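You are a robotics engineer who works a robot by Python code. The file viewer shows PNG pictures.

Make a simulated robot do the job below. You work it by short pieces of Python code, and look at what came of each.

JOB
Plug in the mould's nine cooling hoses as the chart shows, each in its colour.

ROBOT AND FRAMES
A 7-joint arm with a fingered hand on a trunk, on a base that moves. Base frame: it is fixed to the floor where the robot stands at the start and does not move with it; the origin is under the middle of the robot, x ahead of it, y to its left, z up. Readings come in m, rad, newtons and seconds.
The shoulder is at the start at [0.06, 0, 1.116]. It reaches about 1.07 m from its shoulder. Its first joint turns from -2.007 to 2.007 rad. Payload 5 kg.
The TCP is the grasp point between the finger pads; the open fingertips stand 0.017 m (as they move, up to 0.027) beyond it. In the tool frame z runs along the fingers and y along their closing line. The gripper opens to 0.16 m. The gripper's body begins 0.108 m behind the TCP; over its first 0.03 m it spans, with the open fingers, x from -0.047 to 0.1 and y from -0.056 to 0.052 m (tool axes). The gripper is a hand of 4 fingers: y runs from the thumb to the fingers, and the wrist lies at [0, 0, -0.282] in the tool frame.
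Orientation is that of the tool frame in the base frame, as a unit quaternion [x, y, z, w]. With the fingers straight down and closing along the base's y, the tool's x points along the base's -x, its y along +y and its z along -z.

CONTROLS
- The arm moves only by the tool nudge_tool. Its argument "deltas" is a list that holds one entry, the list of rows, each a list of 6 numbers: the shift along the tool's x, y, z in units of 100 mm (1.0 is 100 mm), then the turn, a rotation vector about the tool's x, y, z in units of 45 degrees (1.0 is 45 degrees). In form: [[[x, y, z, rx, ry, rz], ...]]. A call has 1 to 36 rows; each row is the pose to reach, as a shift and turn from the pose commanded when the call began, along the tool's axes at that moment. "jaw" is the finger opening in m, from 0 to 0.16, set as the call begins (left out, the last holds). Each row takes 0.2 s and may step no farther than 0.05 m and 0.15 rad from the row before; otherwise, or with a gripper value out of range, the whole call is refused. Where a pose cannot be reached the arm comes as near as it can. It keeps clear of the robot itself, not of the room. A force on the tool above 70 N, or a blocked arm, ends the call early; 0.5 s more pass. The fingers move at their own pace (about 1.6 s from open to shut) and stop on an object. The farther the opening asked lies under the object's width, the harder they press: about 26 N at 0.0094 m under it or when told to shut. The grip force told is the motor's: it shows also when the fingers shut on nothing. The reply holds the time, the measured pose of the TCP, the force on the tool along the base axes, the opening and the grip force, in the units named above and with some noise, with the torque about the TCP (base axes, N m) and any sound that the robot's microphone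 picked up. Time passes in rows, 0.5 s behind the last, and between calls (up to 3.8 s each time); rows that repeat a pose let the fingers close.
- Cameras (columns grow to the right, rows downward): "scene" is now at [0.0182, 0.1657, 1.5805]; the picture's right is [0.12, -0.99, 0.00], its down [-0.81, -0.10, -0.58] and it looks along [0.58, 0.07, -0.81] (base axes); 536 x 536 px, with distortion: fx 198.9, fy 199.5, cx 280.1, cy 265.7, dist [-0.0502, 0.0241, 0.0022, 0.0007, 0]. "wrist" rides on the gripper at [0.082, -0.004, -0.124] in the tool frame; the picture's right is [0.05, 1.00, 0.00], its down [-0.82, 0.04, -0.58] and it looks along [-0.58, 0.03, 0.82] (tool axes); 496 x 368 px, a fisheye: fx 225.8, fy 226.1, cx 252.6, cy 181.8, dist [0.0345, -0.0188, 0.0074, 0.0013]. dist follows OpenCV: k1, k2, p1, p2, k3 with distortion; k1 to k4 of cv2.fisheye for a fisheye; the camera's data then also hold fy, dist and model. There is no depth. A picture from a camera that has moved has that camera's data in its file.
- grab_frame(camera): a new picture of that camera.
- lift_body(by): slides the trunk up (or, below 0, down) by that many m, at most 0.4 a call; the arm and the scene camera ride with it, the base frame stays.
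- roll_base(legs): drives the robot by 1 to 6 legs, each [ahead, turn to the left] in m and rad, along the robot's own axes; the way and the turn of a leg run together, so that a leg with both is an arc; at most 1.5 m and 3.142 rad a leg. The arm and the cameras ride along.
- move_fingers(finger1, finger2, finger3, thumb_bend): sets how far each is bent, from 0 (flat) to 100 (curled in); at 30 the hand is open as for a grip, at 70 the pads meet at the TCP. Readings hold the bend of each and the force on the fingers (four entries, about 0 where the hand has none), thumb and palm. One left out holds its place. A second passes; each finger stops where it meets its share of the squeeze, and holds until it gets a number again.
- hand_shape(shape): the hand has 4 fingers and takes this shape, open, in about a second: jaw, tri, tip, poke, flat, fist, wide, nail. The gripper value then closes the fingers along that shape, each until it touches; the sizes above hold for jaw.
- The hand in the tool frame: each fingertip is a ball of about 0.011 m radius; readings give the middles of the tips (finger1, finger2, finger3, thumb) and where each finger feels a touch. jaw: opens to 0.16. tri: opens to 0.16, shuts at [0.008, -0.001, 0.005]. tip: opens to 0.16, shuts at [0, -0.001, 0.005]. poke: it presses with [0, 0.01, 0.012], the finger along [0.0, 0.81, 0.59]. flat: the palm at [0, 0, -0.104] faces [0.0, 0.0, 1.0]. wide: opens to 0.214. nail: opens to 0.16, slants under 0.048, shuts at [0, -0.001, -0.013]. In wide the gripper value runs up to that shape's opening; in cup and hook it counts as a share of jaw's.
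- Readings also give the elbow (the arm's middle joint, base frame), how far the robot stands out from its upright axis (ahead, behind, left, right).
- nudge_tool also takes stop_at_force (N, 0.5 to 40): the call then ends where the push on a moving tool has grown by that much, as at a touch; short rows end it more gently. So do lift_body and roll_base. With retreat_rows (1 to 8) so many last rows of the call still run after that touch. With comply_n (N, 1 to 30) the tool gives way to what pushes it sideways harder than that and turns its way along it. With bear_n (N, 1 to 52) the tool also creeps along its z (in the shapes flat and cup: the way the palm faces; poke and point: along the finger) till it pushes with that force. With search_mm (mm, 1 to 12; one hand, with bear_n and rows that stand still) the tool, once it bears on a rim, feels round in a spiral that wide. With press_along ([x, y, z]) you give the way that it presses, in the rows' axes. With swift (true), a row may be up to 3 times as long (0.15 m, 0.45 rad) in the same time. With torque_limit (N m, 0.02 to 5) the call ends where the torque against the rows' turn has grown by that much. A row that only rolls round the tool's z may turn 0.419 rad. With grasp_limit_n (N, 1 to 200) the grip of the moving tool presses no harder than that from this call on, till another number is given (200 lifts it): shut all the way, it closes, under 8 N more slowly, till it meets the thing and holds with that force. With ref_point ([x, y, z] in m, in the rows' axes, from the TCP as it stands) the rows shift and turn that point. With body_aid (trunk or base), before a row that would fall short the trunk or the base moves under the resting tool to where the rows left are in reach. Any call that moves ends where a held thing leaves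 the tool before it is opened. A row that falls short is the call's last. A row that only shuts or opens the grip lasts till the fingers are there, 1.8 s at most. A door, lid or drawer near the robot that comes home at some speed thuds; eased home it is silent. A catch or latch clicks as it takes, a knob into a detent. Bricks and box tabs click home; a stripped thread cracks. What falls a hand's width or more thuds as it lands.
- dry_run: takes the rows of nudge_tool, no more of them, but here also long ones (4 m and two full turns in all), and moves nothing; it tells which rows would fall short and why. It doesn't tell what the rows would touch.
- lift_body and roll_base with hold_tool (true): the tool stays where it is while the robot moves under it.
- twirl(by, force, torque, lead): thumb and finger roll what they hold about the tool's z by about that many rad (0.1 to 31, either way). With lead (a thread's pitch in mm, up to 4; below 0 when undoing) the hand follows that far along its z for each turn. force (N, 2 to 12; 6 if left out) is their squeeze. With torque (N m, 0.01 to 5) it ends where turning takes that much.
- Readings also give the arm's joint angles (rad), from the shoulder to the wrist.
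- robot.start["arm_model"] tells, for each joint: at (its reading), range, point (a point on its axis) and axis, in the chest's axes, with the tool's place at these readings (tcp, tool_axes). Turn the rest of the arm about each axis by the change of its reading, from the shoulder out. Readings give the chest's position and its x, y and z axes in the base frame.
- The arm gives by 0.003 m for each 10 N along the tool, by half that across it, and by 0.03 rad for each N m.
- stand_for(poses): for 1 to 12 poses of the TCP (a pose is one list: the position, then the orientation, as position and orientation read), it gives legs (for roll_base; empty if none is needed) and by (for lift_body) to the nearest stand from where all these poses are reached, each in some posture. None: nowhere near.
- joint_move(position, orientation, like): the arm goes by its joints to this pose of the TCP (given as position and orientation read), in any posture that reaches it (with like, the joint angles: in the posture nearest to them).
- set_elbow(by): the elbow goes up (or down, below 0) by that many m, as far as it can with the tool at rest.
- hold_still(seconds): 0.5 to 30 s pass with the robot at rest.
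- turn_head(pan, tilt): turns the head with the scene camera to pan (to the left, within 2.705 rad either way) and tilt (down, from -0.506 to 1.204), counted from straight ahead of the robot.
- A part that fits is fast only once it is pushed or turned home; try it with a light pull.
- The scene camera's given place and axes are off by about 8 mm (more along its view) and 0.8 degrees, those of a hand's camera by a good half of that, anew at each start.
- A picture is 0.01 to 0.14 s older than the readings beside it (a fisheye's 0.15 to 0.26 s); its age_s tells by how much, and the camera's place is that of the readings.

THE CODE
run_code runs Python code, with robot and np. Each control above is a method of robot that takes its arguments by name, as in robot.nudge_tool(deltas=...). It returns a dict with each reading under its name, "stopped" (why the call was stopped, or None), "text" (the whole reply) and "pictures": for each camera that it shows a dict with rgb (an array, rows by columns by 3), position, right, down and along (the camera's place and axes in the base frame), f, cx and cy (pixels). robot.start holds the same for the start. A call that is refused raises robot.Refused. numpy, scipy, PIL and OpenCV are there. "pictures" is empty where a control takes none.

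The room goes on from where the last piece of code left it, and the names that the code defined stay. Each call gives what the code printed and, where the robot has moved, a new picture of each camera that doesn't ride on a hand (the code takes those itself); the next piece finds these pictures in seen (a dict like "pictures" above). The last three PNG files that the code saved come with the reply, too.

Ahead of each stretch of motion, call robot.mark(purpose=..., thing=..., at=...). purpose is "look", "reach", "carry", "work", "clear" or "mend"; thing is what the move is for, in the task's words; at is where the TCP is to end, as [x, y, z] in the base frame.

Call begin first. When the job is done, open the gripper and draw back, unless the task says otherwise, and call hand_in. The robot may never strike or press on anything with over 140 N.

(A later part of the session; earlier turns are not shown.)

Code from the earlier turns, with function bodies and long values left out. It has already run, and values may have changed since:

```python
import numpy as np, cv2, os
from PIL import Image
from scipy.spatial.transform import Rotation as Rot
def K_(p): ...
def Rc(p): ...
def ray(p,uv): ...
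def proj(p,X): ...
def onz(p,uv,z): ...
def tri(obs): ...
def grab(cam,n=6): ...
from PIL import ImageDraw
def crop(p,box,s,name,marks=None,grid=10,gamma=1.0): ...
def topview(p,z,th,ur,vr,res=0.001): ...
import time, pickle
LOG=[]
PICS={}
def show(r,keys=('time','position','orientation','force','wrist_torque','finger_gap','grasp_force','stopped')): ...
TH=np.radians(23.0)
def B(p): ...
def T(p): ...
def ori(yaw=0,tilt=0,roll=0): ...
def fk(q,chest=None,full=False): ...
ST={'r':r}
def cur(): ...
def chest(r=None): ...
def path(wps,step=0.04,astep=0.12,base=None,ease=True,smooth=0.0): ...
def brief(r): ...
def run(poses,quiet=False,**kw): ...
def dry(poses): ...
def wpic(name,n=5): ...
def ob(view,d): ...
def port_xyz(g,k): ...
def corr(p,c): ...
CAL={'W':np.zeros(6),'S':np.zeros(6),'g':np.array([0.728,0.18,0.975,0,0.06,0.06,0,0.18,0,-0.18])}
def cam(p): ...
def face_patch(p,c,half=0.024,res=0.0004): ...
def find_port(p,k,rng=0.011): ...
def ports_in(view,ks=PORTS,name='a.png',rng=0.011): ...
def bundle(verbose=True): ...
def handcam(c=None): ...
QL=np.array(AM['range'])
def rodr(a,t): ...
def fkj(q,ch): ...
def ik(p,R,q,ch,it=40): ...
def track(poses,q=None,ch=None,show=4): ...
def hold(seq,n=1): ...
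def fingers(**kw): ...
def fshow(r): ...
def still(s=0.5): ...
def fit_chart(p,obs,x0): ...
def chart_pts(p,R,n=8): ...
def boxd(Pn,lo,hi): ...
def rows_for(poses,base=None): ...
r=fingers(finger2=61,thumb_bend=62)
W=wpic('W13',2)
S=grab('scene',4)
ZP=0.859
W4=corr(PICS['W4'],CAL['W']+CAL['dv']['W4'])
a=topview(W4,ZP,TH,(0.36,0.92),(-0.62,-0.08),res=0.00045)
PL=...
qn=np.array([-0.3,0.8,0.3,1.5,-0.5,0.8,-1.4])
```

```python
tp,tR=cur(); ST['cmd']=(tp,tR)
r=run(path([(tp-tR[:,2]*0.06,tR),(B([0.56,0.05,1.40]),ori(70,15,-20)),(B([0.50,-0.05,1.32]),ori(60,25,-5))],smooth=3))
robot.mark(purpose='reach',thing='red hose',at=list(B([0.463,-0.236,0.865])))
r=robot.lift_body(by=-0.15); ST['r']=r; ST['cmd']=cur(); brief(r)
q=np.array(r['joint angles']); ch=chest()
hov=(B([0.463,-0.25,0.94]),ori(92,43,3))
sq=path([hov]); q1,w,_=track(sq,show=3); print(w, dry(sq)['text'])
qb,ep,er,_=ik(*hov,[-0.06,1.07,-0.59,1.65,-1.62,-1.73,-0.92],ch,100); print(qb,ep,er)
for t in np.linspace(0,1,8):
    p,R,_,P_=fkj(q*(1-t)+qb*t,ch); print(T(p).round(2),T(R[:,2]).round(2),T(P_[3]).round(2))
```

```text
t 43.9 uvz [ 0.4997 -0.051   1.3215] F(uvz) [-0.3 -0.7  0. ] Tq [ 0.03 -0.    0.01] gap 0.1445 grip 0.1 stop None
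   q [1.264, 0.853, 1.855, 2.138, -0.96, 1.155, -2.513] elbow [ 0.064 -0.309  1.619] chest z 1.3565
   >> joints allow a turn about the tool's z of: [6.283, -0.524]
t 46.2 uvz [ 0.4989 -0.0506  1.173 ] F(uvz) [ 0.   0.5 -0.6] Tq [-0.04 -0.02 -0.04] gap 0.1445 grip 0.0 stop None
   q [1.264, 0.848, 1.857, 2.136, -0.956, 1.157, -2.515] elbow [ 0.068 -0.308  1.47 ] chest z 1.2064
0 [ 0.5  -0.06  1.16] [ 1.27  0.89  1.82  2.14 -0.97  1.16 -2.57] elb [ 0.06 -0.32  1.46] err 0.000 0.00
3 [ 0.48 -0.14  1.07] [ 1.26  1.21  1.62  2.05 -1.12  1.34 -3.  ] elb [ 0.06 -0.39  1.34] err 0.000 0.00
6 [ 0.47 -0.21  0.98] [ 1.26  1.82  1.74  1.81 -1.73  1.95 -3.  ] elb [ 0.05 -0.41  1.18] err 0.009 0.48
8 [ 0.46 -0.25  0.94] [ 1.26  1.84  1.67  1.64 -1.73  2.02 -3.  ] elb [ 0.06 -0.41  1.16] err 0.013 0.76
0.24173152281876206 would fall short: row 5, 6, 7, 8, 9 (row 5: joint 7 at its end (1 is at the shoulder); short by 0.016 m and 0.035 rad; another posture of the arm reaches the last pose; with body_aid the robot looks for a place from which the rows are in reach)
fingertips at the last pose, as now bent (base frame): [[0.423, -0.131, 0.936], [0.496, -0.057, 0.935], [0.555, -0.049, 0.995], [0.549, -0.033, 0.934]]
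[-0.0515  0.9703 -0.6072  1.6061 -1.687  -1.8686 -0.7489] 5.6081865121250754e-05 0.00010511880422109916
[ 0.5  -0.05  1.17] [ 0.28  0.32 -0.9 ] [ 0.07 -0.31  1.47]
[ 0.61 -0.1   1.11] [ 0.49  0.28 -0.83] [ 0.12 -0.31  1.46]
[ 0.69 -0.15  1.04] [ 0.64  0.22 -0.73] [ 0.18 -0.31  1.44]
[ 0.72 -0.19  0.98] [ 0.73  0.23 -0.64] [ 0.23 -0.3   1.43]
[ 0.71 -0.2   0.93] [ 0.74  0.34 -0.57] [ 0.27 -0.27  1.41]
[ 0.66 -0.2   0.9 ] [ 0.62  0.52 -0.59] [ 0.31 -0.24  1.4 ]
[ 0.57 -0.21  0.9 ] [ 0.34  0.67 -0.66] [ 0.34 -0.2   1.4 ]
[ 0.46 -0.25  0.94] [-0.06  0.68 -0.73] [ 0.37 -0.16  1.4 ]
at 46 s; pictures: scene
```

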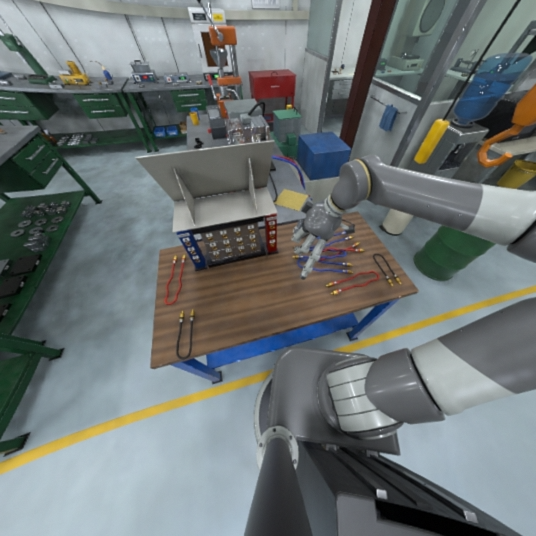

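```python
ZT=0.850
BOX={'table':([0.318,-0.63,0.80],[0.918,0.57,ZT]),'mould':([0.730,0.055,0.85],[0.9,0.295,1.085]),'top':([0.721,0.025,1.085],[0.9,0.325,1.108]),'bot':([0.719,0.025,0.85],[0.9,0.325,0.872]),
 'red':([0.730,-0.036,0.85],[0.78,0.015,1.097]),'blue':([0.730,0.334,0.85],[0.78,0.385,1.097]),'foot':([0.720,-0.04,1.115],[0.92,0.39,1.125]),'chart':([0.735,-0.04,1.115],[0.92,0.39,1.39])}
def chain(pts,rs,n=3):
    out=[]
    for (a,ra),(b,rb) in zip(zip(pts[:-1],rs[:-1]),zip(pts[1:],rs[1:])):
        for t in np.linspace(0,1,n,endpoint=False): out.append(np.r_[np.array(a)*(1-t)+np.array(b)*t,ra*(1-t)+rb*t])
    out.append(np.r_[pts[-1],rs[-1]]); return out
HAND={'f2':chain([(0,0.024,0.005),(0,0.047,-0.011),(0,0.063,-0.05),(0,0.045,-0.11)],[0.011,0.013,0.016,0.016]),
 'th':chain([(0,-0.025,0.005),(0,-0.042,-0.012),(0,-0.064,-0.05),(0,-0.045,-0.11)],[0.011,0.013,0.017,0.017]),
 'f1':chain([(0.03,0.127,-0.0165),(0.03,0.11,-0.035),(0.03,0.085,-0.063),(0.03,0.045,-0.115)],[0.011,0.013,0.015,0.016]),
 'f3':chain([(-0.03,-0.025,-0.052),(-0.03,-0.003,-0.036),(-0.03,0.038,-0.046),(-0.03,0.045,-0.11)],[0.011,0.015,0.016,0.016]),
 'body':chain([(0,0,-0.15),(0,0,-0.21),(0,0,-0.282)],[0.056,0.042,0.05])+[np.array([x,y,-0.125,0.02]) for x in(-0.03,0.03) for y in (-0.035,0.035)],
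 'cam':chain([(0.085,0,-0.124),(0.05,0,-0.15)],[0.016,0.014])}
HS=np.vstack([np.array(v) for v in HAND.values()]); HN=sum([[k]*len(v) for k,v in HAND.items()],[])
def clear(p,R,P_=None,skip=()):
    C=T(p+HS[:,:3]@R.T); rad=HS[:,3]; names=list(HN)
    if P_ is not None:
        ts=np.linspace(0,1,8)[:,None]; C=np.vstack([C,T(P_[3]*(1-ts)+P_[5]*ts),T(P_[1]*(1-ts)+P_[3]*ts)]); rad=np.r_[rad,[0.05]*8,[0.06]*8]; names+=['fore']*8+['upper']*8
    best=(9,None,None)
    for k,(lo,hi) in BOX.items():
        if k in skip: continue
        D=np.maximum(np.array(lo)-C,C-np.array(hi)); d=np.linalg.norm(np.maximum(D,0),axis=1)+np.minimum(D.max(1),0)-rad
        i=d.argmin()
        if d[i]<best[0]: best=(round(float(d[i]),4),k,names[i])
    return best
def check(seq,q=None,ch=None,show=0,skip=(),dr=True):
    q,w,o=track(seq,q,ch,show=show)
    c=[clear(p,R,x[1],skip) for (p,R),x in zip(seq,o)]; i=int(np.argmin([x[0] for x in c]))
    qs=np.array([x[0] for x in o]); mg=np.minimum(qs-QL[:,0],QL[:,1]-qs).min()
    dq=np.abs(np.diff(qs,axis=0)).max() if len(qs)>1 else 0
    print('rows',len(seq),'ik err %.3f'%w,'limit margin %.2f'%mg,'max dq %.2f'%dq,'min clear',c[i],'row',i,'end',c[-1],'q',q.round(2),'elbow',T(o[-1][1][3]).round(2))
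    if dr:
        t=dry(seq)['text'].split('\n')[0]; print('  dry:',t); return t.startswith('every') and w<0.003
    return q
rng=np.random.default_rng(0)
def solutions(pose,ch,n=120):
    out=[]
    for _ in range(n):
        q0=QL[:,0]+rng.random(7)*(QL[:,1]-QL[:,0])
        q,ep,er,P_=ik(*pose,q0,ch,60)
        if ep<5e-4 and er<2e-3 and P_[3][2]>ch[0][2]-0.05: out.append(q)
    return out
def jpath(qa,qb,ch,n=20):
    c=[];ps=[]
    for t in np.linspace(0,1,n):
        p,R,_,P_=fkj(qa*(1-t)+qb*t,ch); c.append(clear(p,R,P_)); ps.append(T(p))
    ps=np.array(ps); return min(c,key=lambda x:x[0]),np.linalg.norm(np.diff(ps,axis=0),axis=1).sum()
sol=solutions(hov,ch,300); sol.sort(key=lambda x:np.linalg.norm(x-q))
for x in sol[:14]: print(x.round(2),np.linalg.norm(x-q).round(2),T(fkj(x,ch)[3][3]).round(2),jpath(q,x,ch))
```

```text
[ 0.64  0.9   0.37  1.61 -2.49 -1.49 -0.44] 4.07 [ 0.23 -0.3   1.42] ((0.0691, 'table', 'f1'), np.float64(0.6849545420180353))
[ 0.66  0.91  0.4   1.61 -2.52 -1.48 -0.42] 4.07 [ 0.23 -0.3   1.42] ((0.0703, 'table', 'f1'), np.float64(0.6886053471485654))
[ 0.67  0.91  0.41  1.61 -2.53 -1.48 -0.41] 4.08 [ 0.23 -0.3   1.42] ((0.0707, 'table', 'f1'), np.float64(0.6900043630776231))
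[ 0.7   0.92  0.45  1.61 -2.57 -1.48 -0.39] 4.08 [ 0.22 -0.31  1.41] ((0.072, 'table', 'f1'), np.float64(0.694157160624648))
[ 0.51  0.87  0.19  1.61 -2.35 -1.52 -0.52] 4.09 [ 0.26 -0.27  1.43] ((0.0595, 'table', 'f1'), np.float64(0.6693141554598911))
[ 0.49  0.87  0.16  1.61 -2.33 -1.53 -0.54] 4.1 [ 0.26 -0.27  1.43] ((0.0577, 'table', 'f1'), np.float64(0.6670787261728967))
[ 0.48  0.87  0.14  1.61 -2.32 -1.54 -0.54] 4.1 [ 0.26 -0.27  1.43] ((0.0568, 'table', 'f1'), np.float64(0.6660583965626113))
[ 0.79  0.96  0.58  1.61 -2.68 -1.47 -0.3 ] 4.11 [ 0.2  -0.33  1.4 ] ((0.074, 'table', 'th'), np.float64(0.7093592939710067))
[ 0.81  0.98  0.62  1.61 -2.71 -1.47 -0.28] 4.12 [ 0.2  -0.33  1.4 ] ((0.074, 'table', 'th'), np.float64(0.7141586258251807))
[ 0.43  0.86  0.07  1.61 -2.26 -1.55 -0.57] 4.12 [ 0.27 -0.26  1.43] ((0.0525, 'table', 'f1'), np.float64(0.6611814473625137))
[ 0.41  0.86  0.04  1.61 -2.23 -1.56 -0.58] 4.13 [ 0.28 -0.25  1.43] ((0.0505, 'table', 'f1'), np.float64(0.6591379776263828))
[ 0.4   0.86  0.03  1.61 -2.23 -1.57 -0.59] 4.14 [ 0.28 -0.25  1.43] ((0.0498, 'table', 'f1'), np.float64(0.6585910877021908))
[ 0.37  0.86 -0.01  1.61 -2.19 -1.58 -0.6 ] 4.15 [ 0.29 -0.25  1.43] ((0.0458, 'table', 'f1'), np.float64(0.6560893428700826))
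[ 0.33  0.86 -0.06  1.61 -2.16 -1.6  -0.62] 4.18 [ 0.29 -0.24  1.43] ((0.0417, 'table', 'f1'), np.float64(0.6537814986347793))
at 46 s; pictures: none, as the robot has not moved
```

```python
def jmove(pose,like):
    r=robot.joint_move(position=[float(x) for x in pose[0]],orientation=[float(x) for x in Rot.from_matrix(pose[1]).as_quat()],like=[float(x) for x in like]); ST['r']=r; LOG.append(r['text']); ST['cmd']=pose; brief(r); return r
r=jmove(hov,[0.62,0.9,0.35,1.61,-2.47,-1.49,-0.45])
print(T(cur()[0]-hov[0]),Rot.from_matrix(cur()[1].T@hov[1]).as_rotvec())
W=wpic('W14'); crop(W,(0,0,496,368),3,'a.png',grid=20)
topview(cam(W),ZP,TH,(0.39,0.55),(-0.33,-0.15),res=0.00015).save('b.png')
```

```text
t 52.2 uvz [ 0.4641 -0.2493  0.9412] F(uvz) [-0.9 -0.1 -0.5] Tq [-0.03  0.01  0.  ] gap 0.1446 grip 0.0 stop None
   q [0.593, 0.888, 0.302, 1.604, -2.44, -1.499, -0.469] elbow [ 0.242 -0.284  1.419] chest z 1.2068
[0.0011 0.0007 0.0012] [-0.0004  0.0004  0.0025]
at 52 s; pictures: scene, a.png, b.png
```

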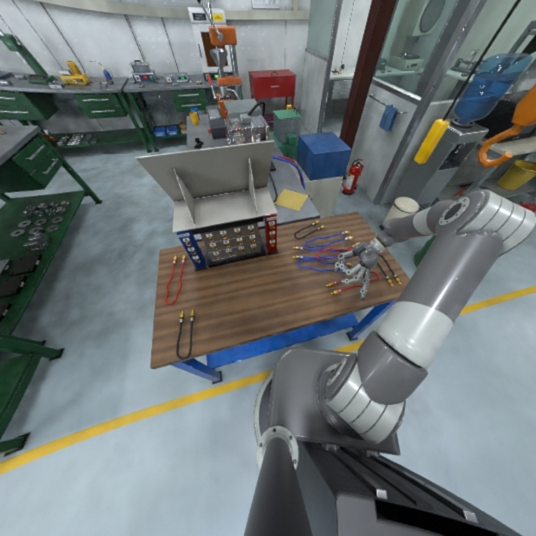

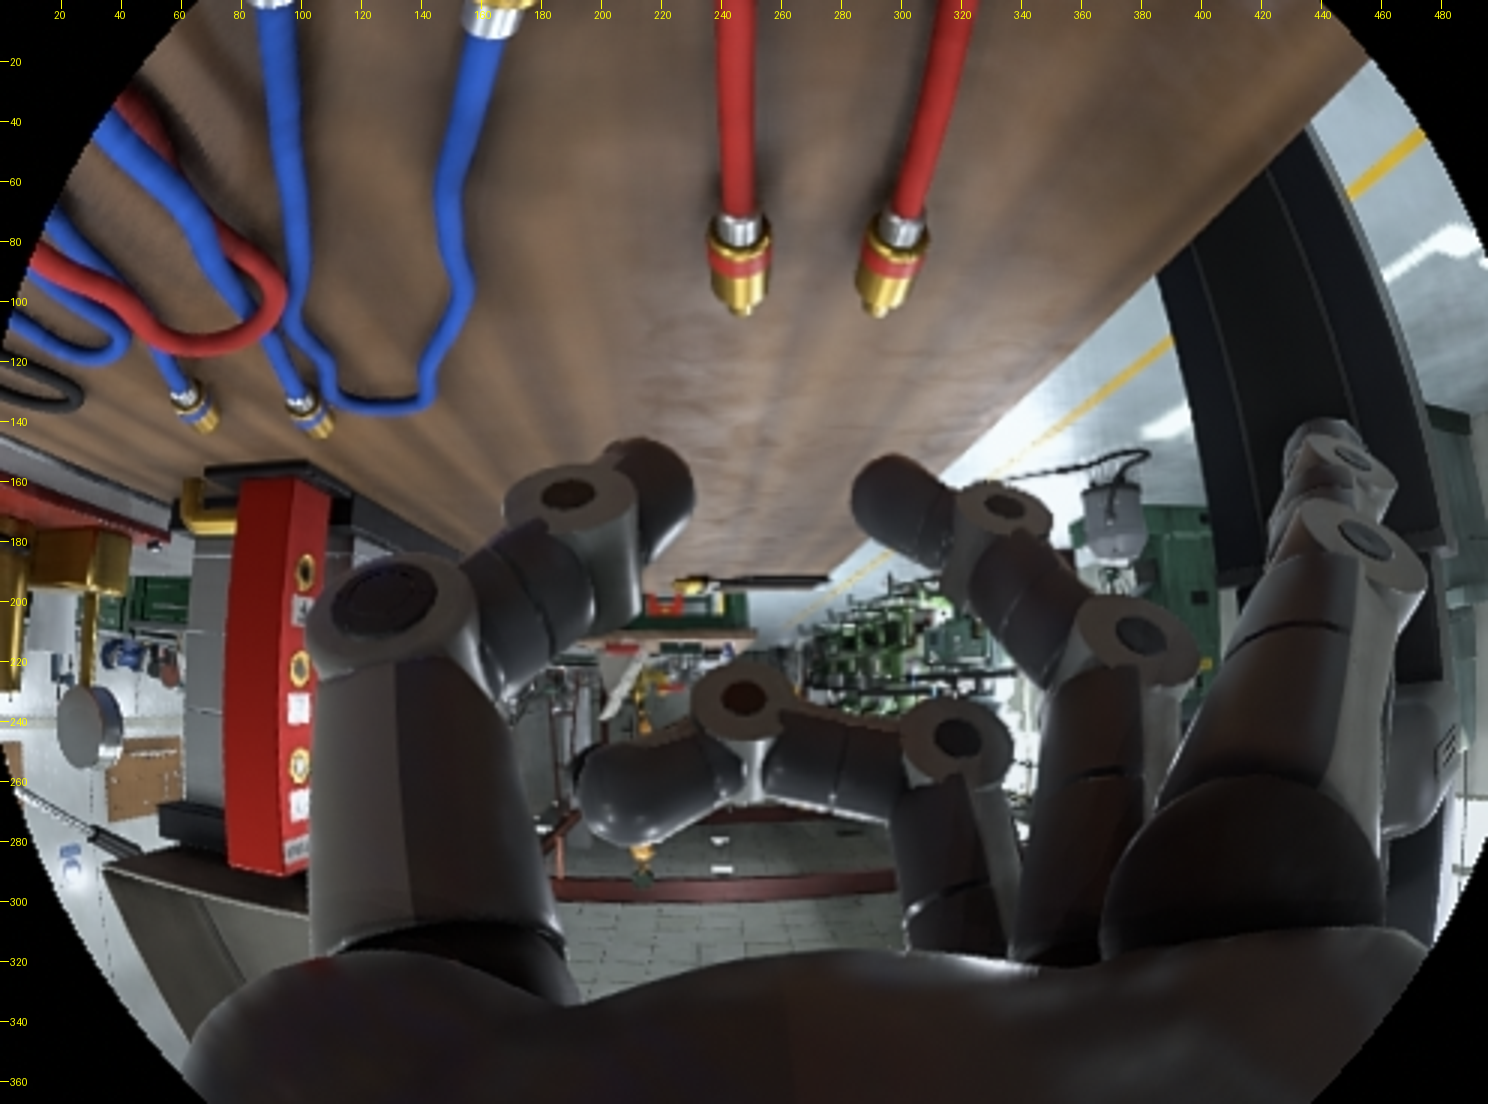

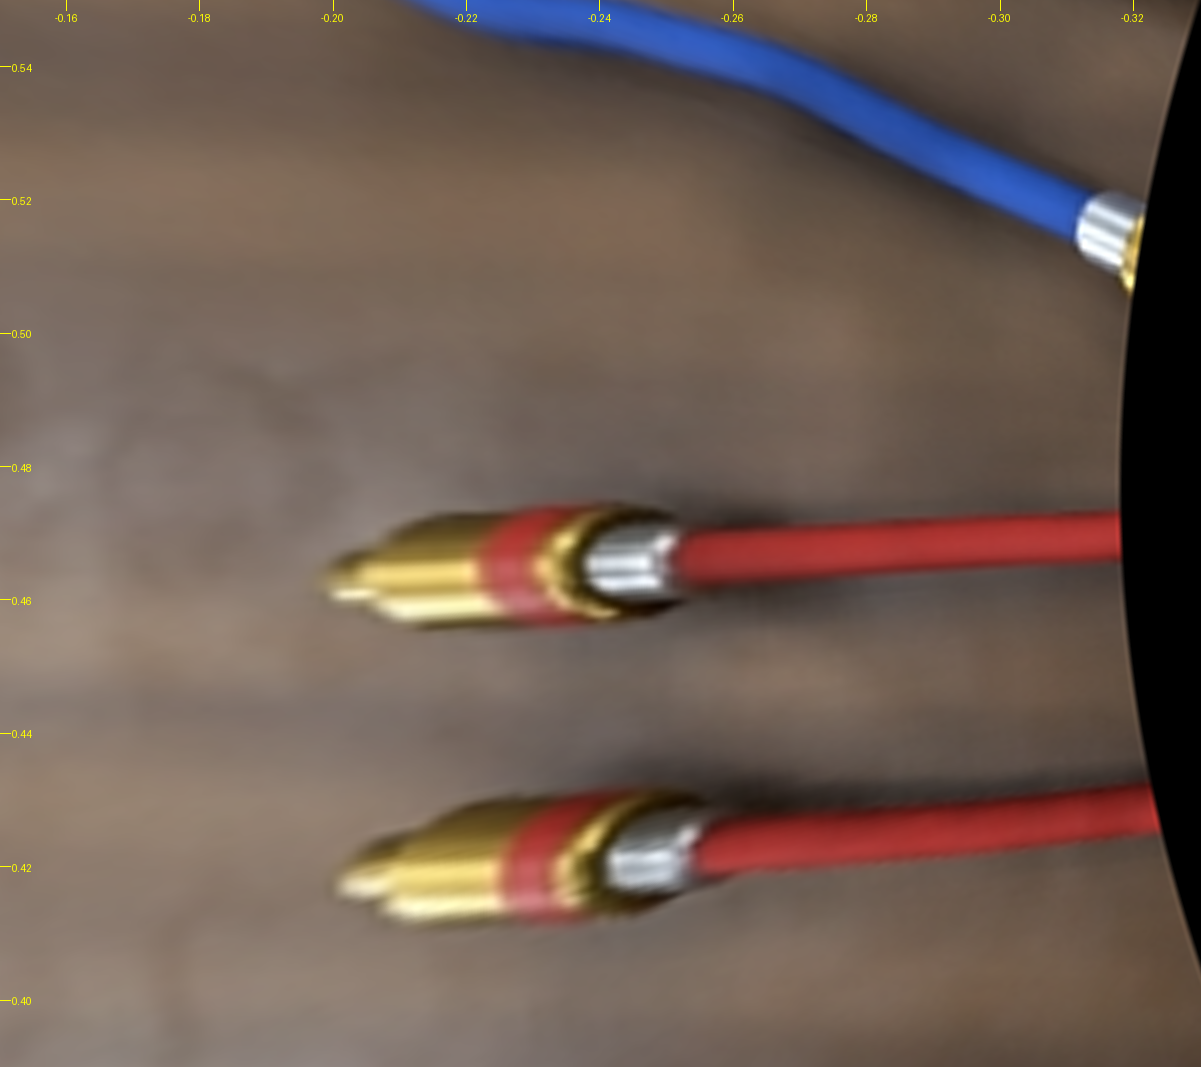

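```python
from scipy.optimize import minimize
PARTS=[(0,0.0145,0.0035,1),(-0.028,0,0.009,1),(-0.025,-0.017,0.0094,2),(-0.038,-0.028,0.0055,3),(-0.052,-0.038,0.004,4)]
def cast(o,D,c,a,parts=None):
    """nearest hit label and distance for rays D from o; plug shoulder at c, nose along a"""
    oc=o-c; oa=oc@a; da=D@a; op=oc-oa*a; dp=D-da[:,None]*a
    A=(dp*dp).sum(1); Bq=dp@op; lab=np.zeros(len(D),int); best=np.full(len(D),np.inf)
    for s0,s1,rr,l in parts or PARTS:
        disc=Bq*Bq-A*(op@op-rr*rr); ok=disc>0; sq=np.sqrt(np.maximum(disc,0))
        t0=(-Bq-sq)/A; t1=(-Bq+sq)/A
        ta=(s0-oa)/da; tb=(s1-oa)/da
        tin=np.maximum(t0,np.minimum(ta,tb)); tout=np.minimum(t1,np.maximum(ta,tb))
        hit=ok&(tin<tout)&(tin>0)&(tin<best); lab[hit]=l; best[hit]=tin[hit]
    return lab,best
def feats(rgb,col):
    f=rgb.astype(float); R_,G_,B_=f[...,0],f[...,1],f[...,2]
    br=np.clip(((G_-B_)/(G_+B_+12)-0.17)/0.1,0,1)*np.clip((G_/(R_+1)-0.55)/0.1,0,1)
    br=np.maximum(br,np.clip((G_-B_-22)/15,0,1)*(G_>150))
    if col=='red': c=np.clip(((R_-G_)/(R_+G_+10)-0.2)/0.15,0,1)
    elif col=='blue': c=np.clip(((B_-R_)/(B_+R_+10)-0.1)/0.2,0,1)
    else: c=np.clip((62-f.max(-1))/20,0,1)*(1-br)
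    return br,c
def wire(c,a,parts=None):
    e1=np.cross(a,[0.3,0.2,1.]); e1/=np.linalg.norm(e1); e2=np.cross(a,e1); t=np.linspace(0,2*np.pi,33)[:,None]
    return [c+a*s+rr*(np.cos(t)*e1+np.sin(t)*e2) for s0,s1,rr,l in (parts or PARTS)[:4] for s in (s0,s1)]
def overlay(p,plugs,name,s=12,half=None,extra=(),gamma=0.8):
    c,a=plugs[0]; uv=proj(p,np.vstack(wire(c,a))); m=(uv.min(0)+uv.max(0))/2; half=half or max(28,np.ptp(uv,axis=0).max()/2+14)
    box=(int(m[0]-half),int(m[1]-half),int(m[0]+half),int(m[1]+half)); s=int(700/(2*half))
    im0=crop(p,box,s,None,gamma=gamma); im=im0.copy(); d=ImageDraw.Draw(im)
    for c,a in plugs:
        for w in wire(c,a): d.line([tuple(x) for x in (proj(p,w)-box[:2]+.5)*s],fill=(0,255,0))
    for w in extra: d.line([tuple(x) for x in (proj(p,w)-box[:2]+.5)*s],fill=(255,0,255))
    out=Image.new('RGB',(im.width*2,im.height)); out.paste(im0,(0,0)); out.paste(im,(im.width,0))
    if name: out.save(name)
    return out
def fit_plug(p,col,mk,x0,scale,prior=None,occl=None,pad=9,wcol=0.7,coarse=None):
    br,cc=feats(p['rgb'],col)
    x=np.array(x0,float); scale=np.array(scale,float)
    for rnd,(blur,pd) in enumerate([(2.0,pad+8),(0.7,pad)]):
        c,a=mk(x); uv=proj(p,np.vstack(wire(c,a)))
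        x0_,y0_=np.maximum(uv.min(0).astype(int)-pd,0); x1_,y1_=np.minimum(uv.max(0).astype(int)+pd,[p['rgb'].shape[1],p['rgb'].shape[0]])
        ss=2; xs=(np.arange((x1_-x0_)*ss)+.5)/ss-.5+x0_; ys=(np.arange((y1_-y0_)*ss)+.5)/ss-.5+y0_
        D=ray(p,np.stack(np.meshgrid(xs,ys),-1).reshape(-1,2)); shp=(len(ys),len(xs))
        occ=occl(p['position'],D) if occl else None
        g=lambda m: cv2.GaussianBlur(m.astype(np.float32),(0,0),blur)
        down=lambda m: cv2.GaussianBlur(m.reshape(shp).astype(np.float32),(0,0),ss*0.6).reshape(shp[0]//ss,ss,shp[1]//ss,ss).mean((1,3))
        b0=g(br[y0_:y1_,x0_:x1_]); c0=g(cc[y0_:y1_,x0_:x1_])
        def cost(z):
            xx=x+z*scale; c,a=mk(xx); lab,t=cast(p['position'],D,c,a)
            if occ is not None: lab=np.where(occ<t,0,lab)
            e=((g(down(lab==1))-b0)**2).sum()+wcol*((g(down((lab==2)|(lab==4)))-c0)**2).sum()
            return e+(prior(xx) if prior else 0)
        z0=np.zeros(len(x))
        s=minimize(cost,z0,method='Nelder-Mead',options=dict(initial_simplex=np.vstack([z0,np.eye(len(x))*(1.5 if rnd==0 else 0.5)]),xatol=0.02,fatol=0.02,maxfev=500))
        x=x+s.x*scale
    return x,s.fun
def nose(yaw,pitch=0): y,p_=np.radians([yaw,pitch]); return B([np.cos(y)*np.cos(p_),np.sin(y)*np.cos(p_),np.sin(p_)])
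GS=-0.0205  # pinch point behind the shoulder
def table_fit(p,col,u,v,yaw,z=None,name='a.png',free_z=False):
    z=z or ZP
    if free_z: mk=lambda x:(B([x[0],x[1],x[3]])-GS*nose(x[2]),nose(x[2])); x0=[u,v,yaw,z]; sc=[.002,.002,4,.002]
    else: mk=lambda x:(B([x[0],x[1],z])-GS*nose(x[2]),nose(x[2])); x0=[u,v,yaw]; sc=[.002,.002,4]
    x,f=fit_plug(p,col,mk,x0,sc); overlay(p,[mk(x)],name); print('plug',x,'cost %.1f'%f); return x
t0=time.time()
W=cam(PICS['W14'])
x=table_fit(W,'red',0.464,-0.234,92); x2=table_fit(W,'red',0.42,-0.237,94,name='b.png'); print(time.time()-t0)
table_fit(W4,'red',0.464,-0.234,92,name='c.png')
D=ports_in('W14',['D','E','F'],name=None,rng=0.015); print(D,[proj(W,port_xyz(CAL['g'],k)) for k in 'DEF'])
```

```text
plug [ 0.4653 -0.2385 93.6985] cost 75.9
plug [ 0.4221 -0.2415 94.0908] cost 65.2
2.2698450088500977
plug [ 0.4637 -0.2335 92.8657] cost 18.4
{'D': (array([ 99.5214, 254.7147], dtype=float32), np.float32(0.7854457)), 'E': (array([ 99.5521, 222.4703], dtype=float32), np.float32(0.8490041)), 'F': (array([101.3193, 190.43  ], dtype=float32), np.float32(0.65824324))} [array([101.3605, 254.8432]), array([101.4945, 222.6151]), array([103.3392, 190.6418])]
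at 52 s; pictures: a.png, b.png, c.png
```

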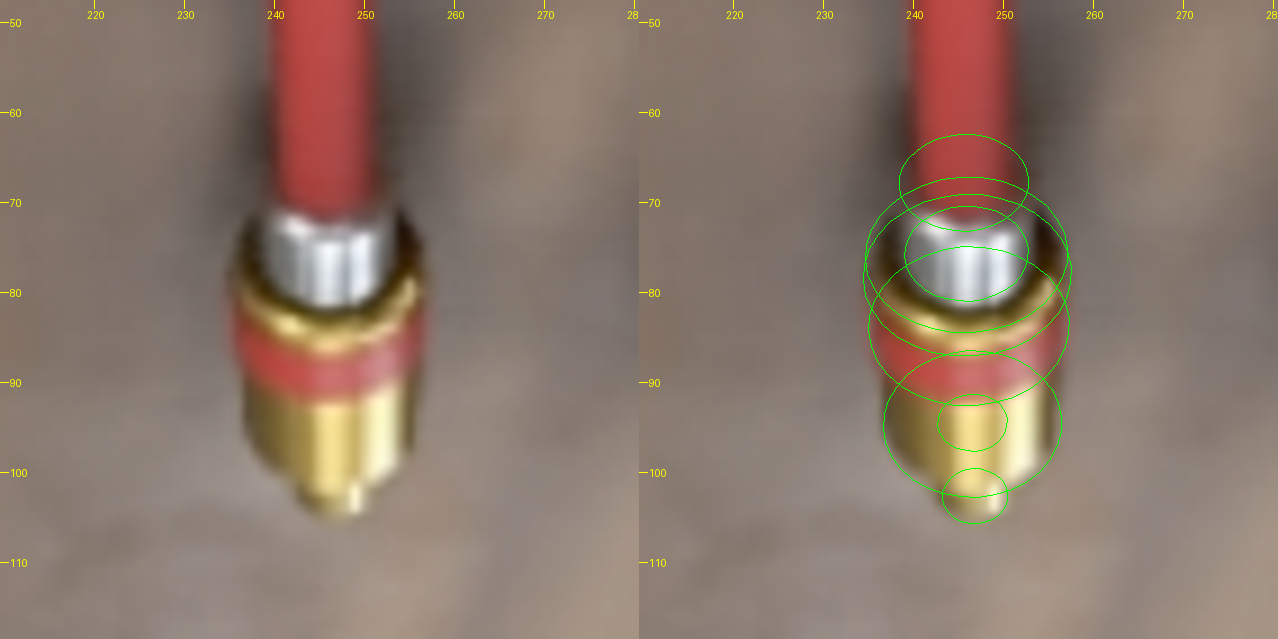

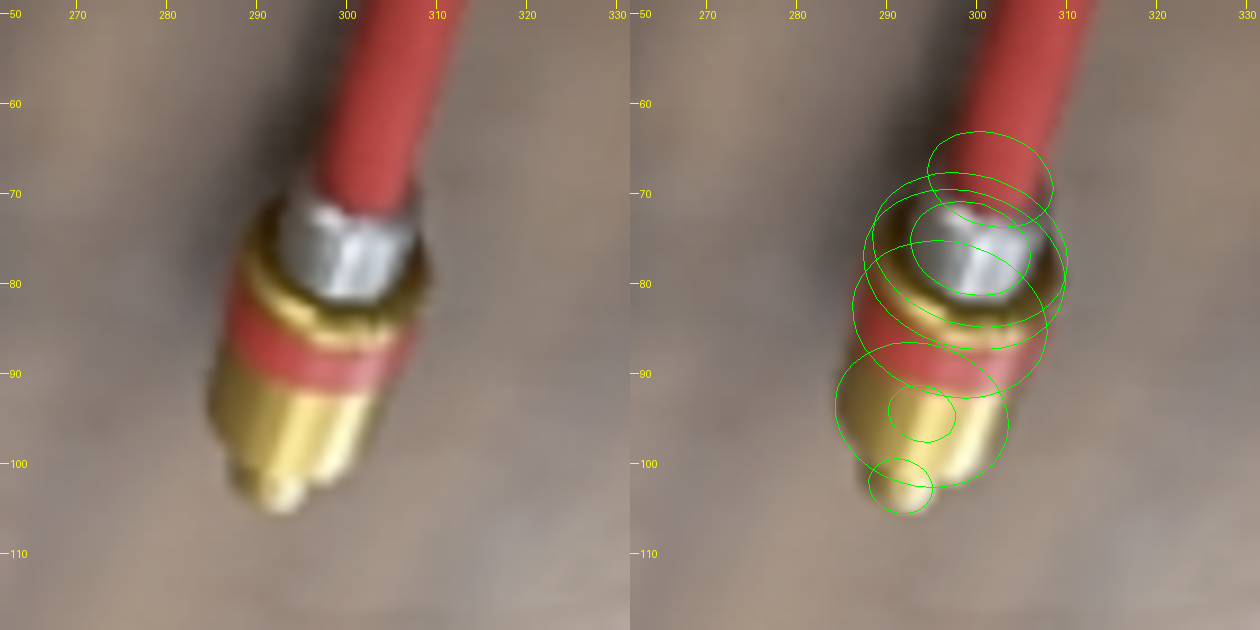

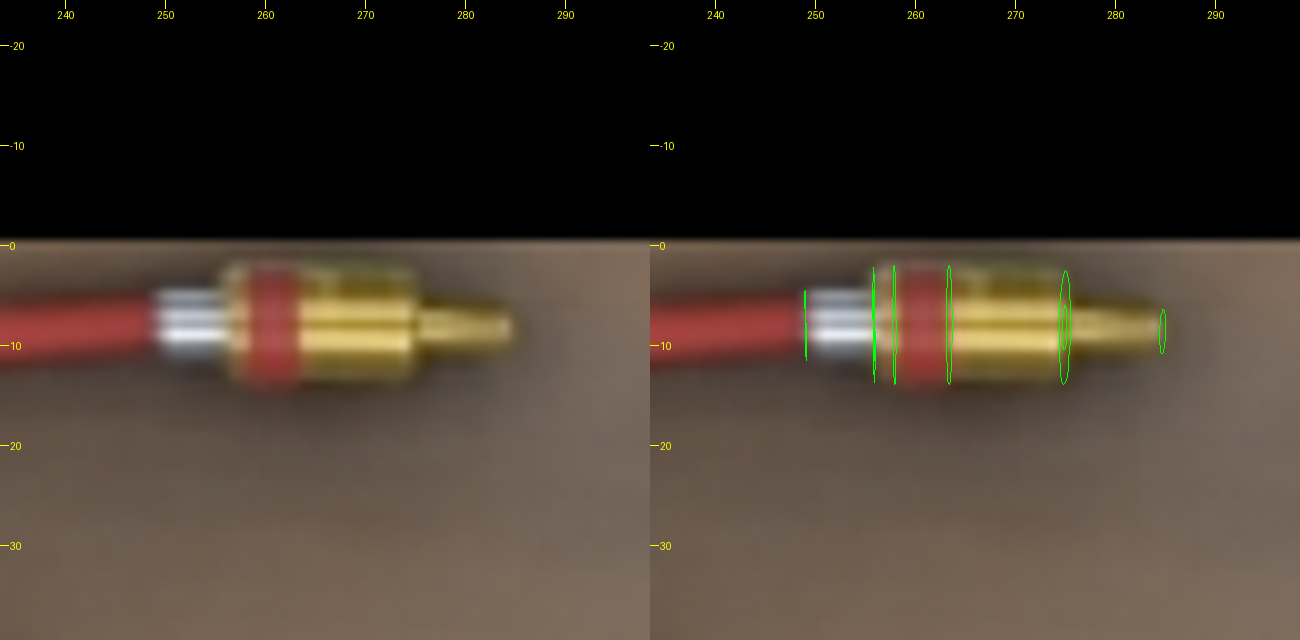

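```python
ob('W14',{k:D[k][0] for k in 'DEF'})
ob('W14',{'r1b':proj(W,B([x[0],x[1],ZP])+nose(x[2])*(-GS-0.033)),'r1a':proj(W,B([x2[0],x2[1],ZP])+nose(x2[2])*(-GS-0.033))})
for k,(u,v,y) in {'b3a':(0.658,-0.135,68),'b3b':(0.716,-0.154,65)}.items():
    xx=table_fit(W,'blue',u,v,y,name=k+'.png'); ob('W14',{k:proj(W,B([xx[0],xx[1],ZP])+nose(xx[2])*(-GS-0.033))})
D8=ports_in('W8',['8','11','12'],name='c.png'); ob('W8',{k:D8[k][0] for k in D8 if D8[k][1]>0.6})
bundle(True)
```

```text
plug [ 0.654  -0.1438 73.3105] cost 202.7
plug [ 0.7118 -0.1614 67.3135] cost 55.6
W [-0.0008  0.0022  0.0013 -0.0018 -0.0029  0.0105] sd [0.0011 0.0023 0.0017 0.0022 0.0021 0.0021]
S [-0.004   0.0013  0.0024 -0.0026  0.0133 -0.003 ]
g [ 0.7333  0.1743  0.9725 -0.0044  0.0604  0.0604 -0.      0.1852 -0.0007 -0.1859] sd [0.0012 0.0015 0.0028 0.0036 0.0002 0.0002 0.0007 0.0008 0.0005 0.0006]
S0 rms 0.18 [-0.     -0.     -0.     -0.0003 -0.0001  0.0004] {}
S1 rms 0.24 [-0.      0.      0.0001  0.0002  0.0006 -0.0006] {'b3b': array([1.1, 0.1])}
W0 rms 0.20 [ 0.     -0.      0.0002 -0.0004 -0.0008  0.0005] {}
W14 rms 0.19 [-0.0001 -0.     -0.0002  0.0014 -0.0004  0.0001] {}
W2 rms 0.22 [ 0.     -0.     -0.0001 -0.0018  0.0001  0.0006] {}
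W4 rms 0.26 [-0.0021 -0.001   0.0006  0.0038  0.002   0.0034] {'C': array([0.1, 1.1])}
W5 rms 0.20 [-0.0093 -0.0007  0.0003  0.004   0.0089  0.003 ] {}
W6 rms 0.23 [ 0.0022  0.0022 -0.0019 -0.0004 -0.0012 -0.0065] {}
W7 rms 0.27 [ 0.0008  0.0004 -0.0004 -0.0006  0.0025 -0.    ] {}
W8 rms 0.13 [-0.0002 -0.0001  0.0004 -0.0001 -0.0016 -0.0002] {}
b1a [ 0.5146 -0.3175  0.8588]
b1b [ 0.5545 -0.336   0.8584]
b2a [ 0.712  -0.4343  0.8564]
b2b [ 0.7564 -0.4338  0.8559]
b3a [ 0.6569 -0.147   0.8563]
b3b [ 0.7131 -0.1664  0.8567]
bluTFL [0.7366 0.383  1.0971]
bluTFR [0.7334 0.3332 1.0995]
chartBL [0.4048 0.3444 0.867 ]
chartBR [ 0.3691 -0.0744  0.8534]
chartTL [0.5614 0.3301 1.1152]
chartTR [ 0.5209 -0.0893  1.1146]
footL [0.6023 0.3286 0.8493]
footR [ 0.5621 -0.0928  0.8486]
k1a [ 0.42   -0.5546  0.8567]
k1b [ 0.4228 -0.5104  0.8562]
k2a [ 0.8246 -0.3142  0.8588]
k2b [ 0.8724 -0.3003  0.8565]
k3a [0.4743 0.4534 0.8689]
k3b [0.4704 0.4124 0.8627]
r1a [ 0.4219 -0.2482  0.857 ]
r1b [ 0.4663 -0.246   0.8576]
r2a [ 0.617  -0.4472  0.858 ]
r2b [ 0.6526 -0.4474  0.8555]
r3a [0.8034 0.4889 0.8599]
r3b [0.7944 0.4425 0.8647]
redTFL [0.7343 0.0135 1.0948]
redTFR [ 0.7345 -0.0354  1.0954]
rfootL [0.7198 0.0187 0.8506]
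rfootR [ 0.7216 -0.0424  0.8481]
ring [0.8141 0.174  1.1188]
tabBL [0.9201 0.5697 0.8517]
tabBR [ 0.9205 -0.6327  0.8391]
tabFL [0.3243 0.572  0.8561]
tabFR [ 0.3194 -0.6254  0.842 ]
topBR [0.9008 0.0254 1.1095]
topFL [0.7253 0.3214 1.1069]
topFR [0.7255 0.0276 1.1074]
at 52 s; pictures: b3a.png, b3b.png, c.png
```

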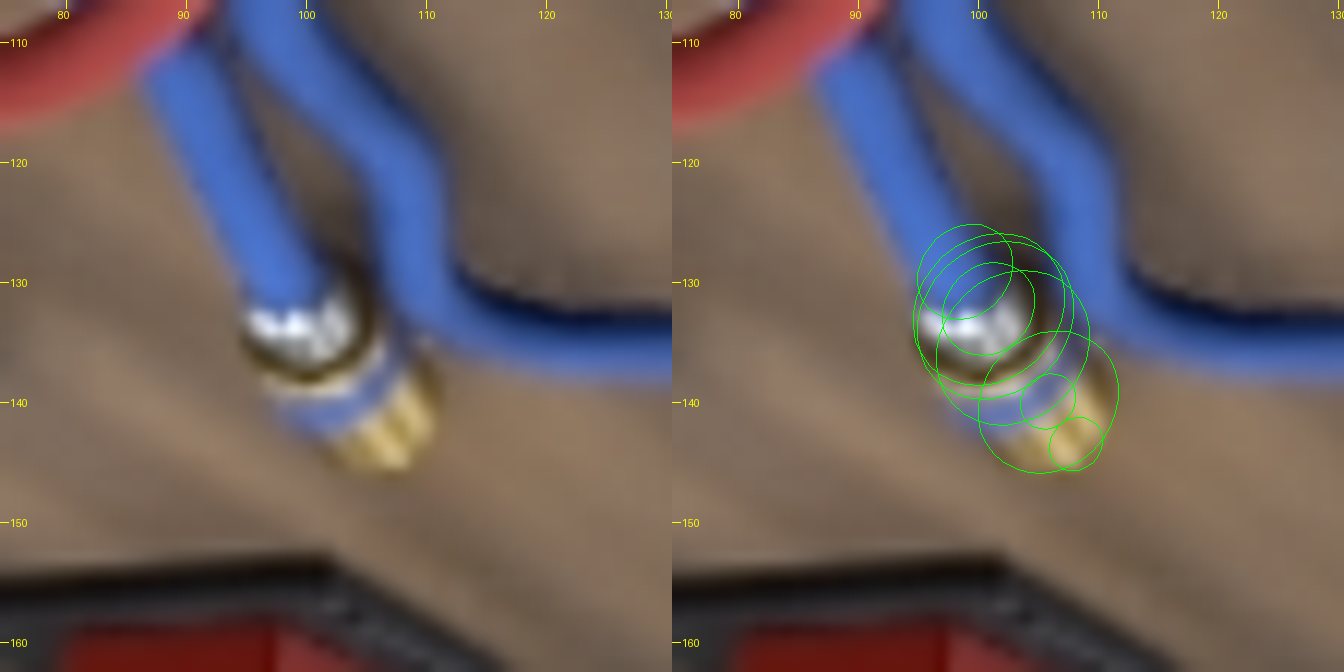

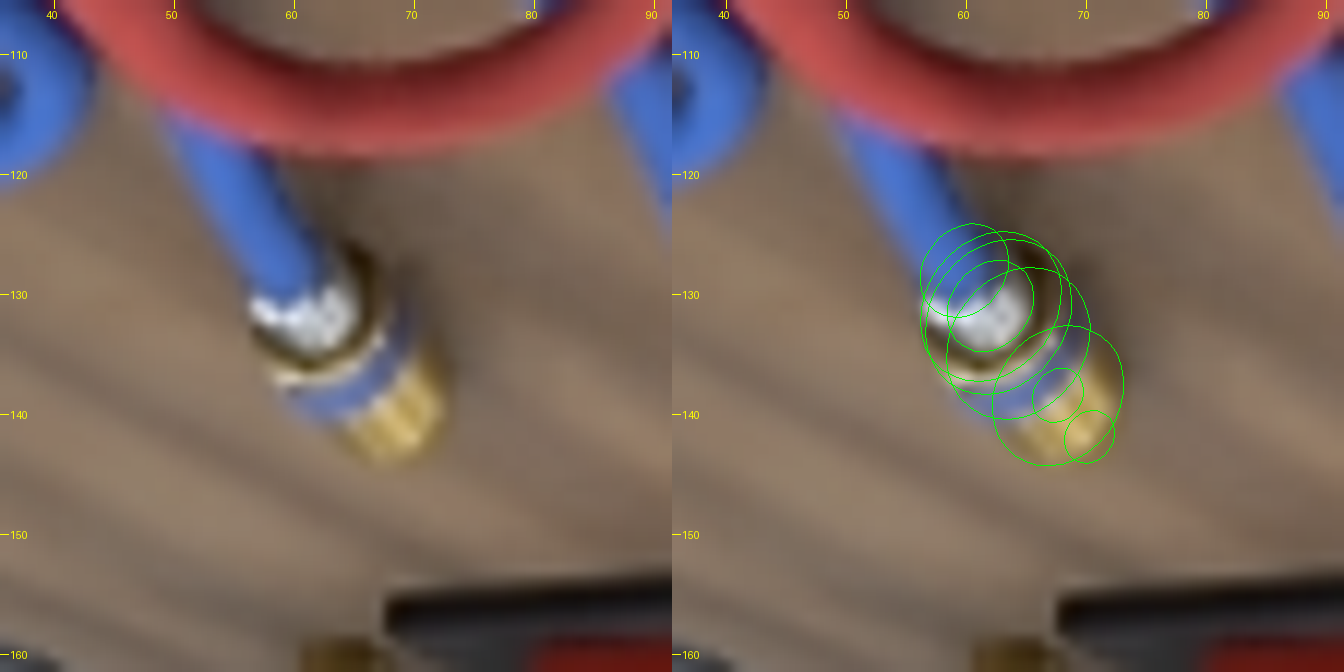

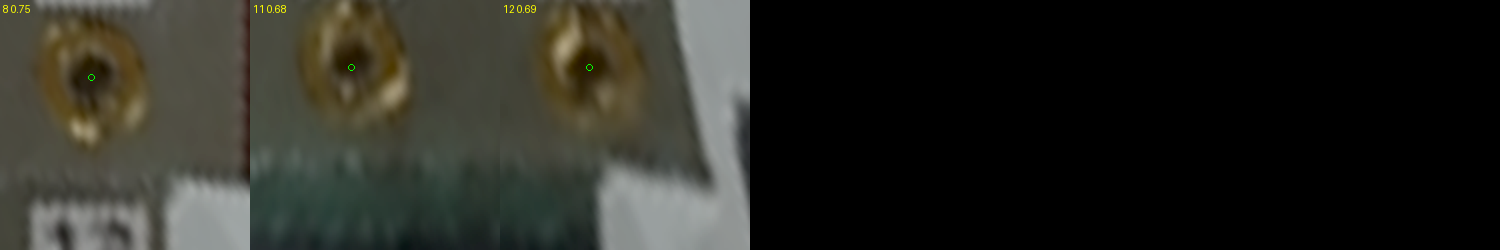

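```python
ZP=0.857; ZT=0.848
def setboxes():
    F=CAL['g'][0]+0.002
    BOX.update({'table':([0.32,-0.63,0.80],[0.92,0.57,ZT]),'mould':([F,0.054,0.85],[0.9,0.294,1.085]),'top':([F-0.010,0.025,1.085],[0.9,0.324,1.108]),'bot':([F-0.012,0.025,0.85],[0.9,0.324,0.872]),
     'red':([F,-0.036,0.85],[0.785,0.014,1.097]),'blue':([F,0.334,0.85],[0.785,0.384,1.097]),'foot':([0.724,-0.04,1.115],[0.92,0.39,1.125])})
setboxes()
PIN=np.array([0,-0.0008,0.005])
def grasp_pose(u,v,yaw,z,tilt=43,roll=3):
    R=ori(yaw,tilt,roll); return B([u,v,z])-R@PIN,R
x=table_fit(cam(PICS['W14']),'red',0.464,-0.234,92,name=None)
g1=grasp_pose(x[0],x[1],x[2],ZP+0.016); g2=grasp_pose(x[0],x[1],x[2],ZP-0.003)
seq=path([(g1[0]+[0,0,0.02],g1[1]),g1],step=0.03,smooth=2); check(seq)
r=run(seq)
r=run(path([g2],step=0.003,ease=False),stop_at_force=4); fshow(r)
tp,tR=cur(); print('pinch',T(tp+tR@PIN),[T(tp+tR@np.array(t)) for t in r['fingertips']])
W=wpic('W15',3); crop(W,(130,90,400,290),5,'a.png')
```

```text
plug [ 0.465  -0.2318 93.91  ] cost 67.4
rows 4 ik err 0.000 limit margin 0.37 max dq 0.04 min clear (0.0127, 'table', 'th') row 3 end (0.0127, 'table', 'th') q [ 0.55  1.    0.28  1.59 -2.5  -1.39 -0.55] elbow [ 0.27 -0.3   1.38]
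  dry: every row is in reach
t 53.5 uvz [ 0.4658 -0.2357  0.8767] F(uvz) [ 0.6 -0.1 -0.3] Tq [-0.01 -0.01 -0.02] gap 0.1446 grip 0.0 stop None
   q [0.539, 1.004, 0.267, 1.58, -2.482, -1.4, -0.548] elbow [ 0.267 -0.298  1.384] chest z 1.2068
   >> joints allow a turn about the tool's z of: [3.84, -2.618]
   (ended 0.0132 m, 0.003 rad off the last row)
t 54.8 uvz [ 0.4654 -0.2348  0.8709] F(uvz) [0.6 0.6 0.8] Tq [ 0.03 -0.06 -0.01] gap 0.1441 grip 0.3 stop stopped in row 4: the force on the tool changed by as much as was asked; the commanded pose now lies on the row's line, as far along as the tool got
   q [0.536, 1.012, 0.262, 1.576, -2.484, -1.389, -0.559] elbow [ 0.272 -0.299  1.38 ] chest z 1.2068
   >> touch: [-, -, -, [0.0079, -0.032, 0.0191]]
   >> joints allow a turn about the tool's z of: [3.84, -2.618]
   >> stopped in row 4: the force on the tool changed by as much as was asked; the commanded pose now lies on the row's line, as far along as the tool got
t 54.8 bend [0.0, 60.0, 100.0, 62.0] ff [0.0, 0.0, 0.0, 0.1, 1.5, 0.0] tips [0.0001, 0.0299, 0.0074] [0.0, -0.0288, 0.0042] touch [None, None, None, [0.0079, -0.032, 0.0191]] F [0.6 0.6 0.8] stopped in row 4: the force on the tool changed by as much as was asked; the commanded pose now lies on the row's line, as far along as the tool got
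pinch [ 0.4658 -0.2314  0.8672] [array([ 0.3407, -0.2766,  0.8693]), array([ 0.435 , -0.2319,  0.8671]), array([ 0.4944, -0.2467,  0.9275]), array([ 0.4938, -0.2301,  0.8663])]
at 55 s; pictures: scene, a.png
```

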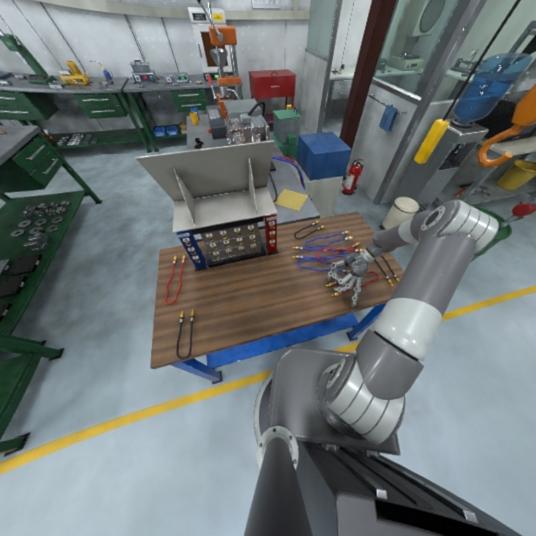

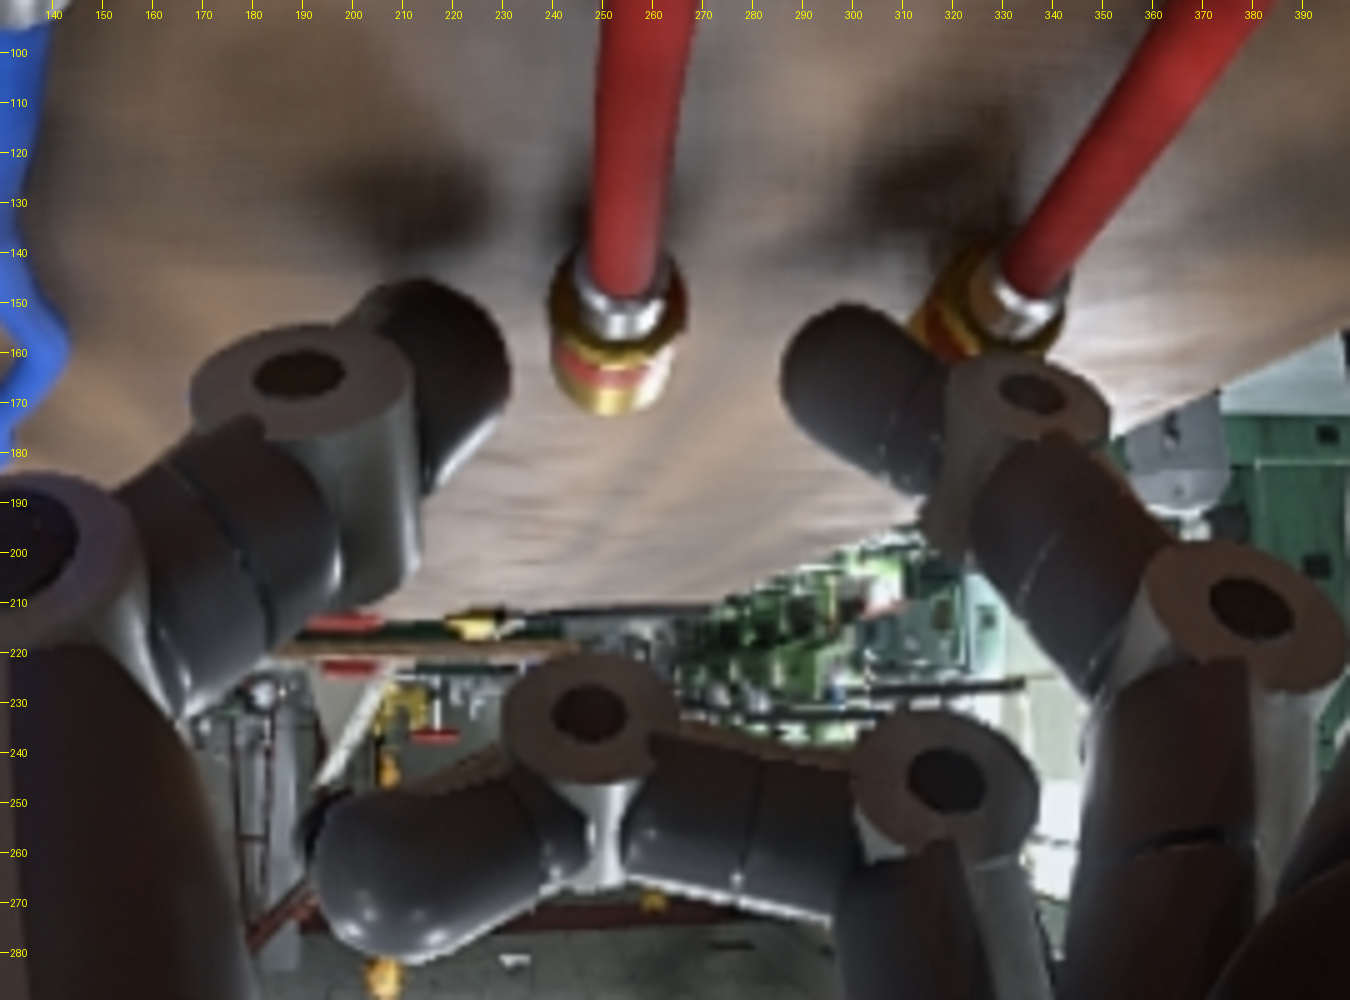

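```python
tp,tR=cur()
r=run([(tp+[0,0,-0.0015]-B([0.001,0,0]),tR),(tp+[0,0,-0.003]-B([0.001,0,0]),tR)]); fshow(r)
r=fingers(finger2=80,thumb_bend=80)
tp,tR=cur(); print('tips',[T(tp+tR@np.array(t)) for t in r['fingertips']],[None if t is None else T(tp+tR@np.array(t)) for t in r.get('touch',[])])
W=wpic('W16',3); crop(W,(130,90,400,290),5,'a.png',gamma=0.7)
```

```text
t 55.8 uvz [ 0.4636 -0.2339  0.8705] F(uvz) [0.7 0.8 7.6] Tq [ 0.1  -0.24  0.05] gap 0.1442 grip 4.7 stop None
   q [0.541, 1.012, 0.264, 1.581, -2.482, -1.384, -0.572] elbow [ 0.266 -0.298  1.38 ] chest z 1.2069
   >> touch: [-, -, -, [0.0072, -0.0317, 0.0196]]
   >> joints allow a turn about the tool's z of: [3.84, -2.618]
t 55.8 bend [0.0, 61.0, 100.0, 62.0] ff [0.0, 0.2, 0.1, 0.0, 8.1, 0.0] tips [0.0003, 0.0273, 0.0064] [0.0, -0.0288, 0.0042] touch [None, None, None, [0.0072, -0.0317, 0.0196]] F [0.7 0.8 7.6] None
t 57.1 bend [0.0, 71.0, 100.0, 66.0] ff [0.1, 6.6, 0.0, 0.0, 10.3, 0.0] tips [0.0004, 0.0105, 0.0022] [-0.0002, -0.0202, 0.0032] touch [None, [0.0024, 0.0047, 0.0064], None, [0.004, -0.0142, 0.0111]] F [1.7 0.4 7.1] None
tips [array([ 0.3387, -0.276 ,  0.868 ]), array([ 0.4528, -0.2336,  0.8689]), array([ 0.4922, -0.246 ,  0.9271]), array([ 0.4833, -0.2304,  0.8671])] [None, array([ 0.4583, -0.2318,  0.8642]), None, array([ 0.4768, -0.2286,  0.8588])]
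at 57 s; pictures: scene, a.png
```

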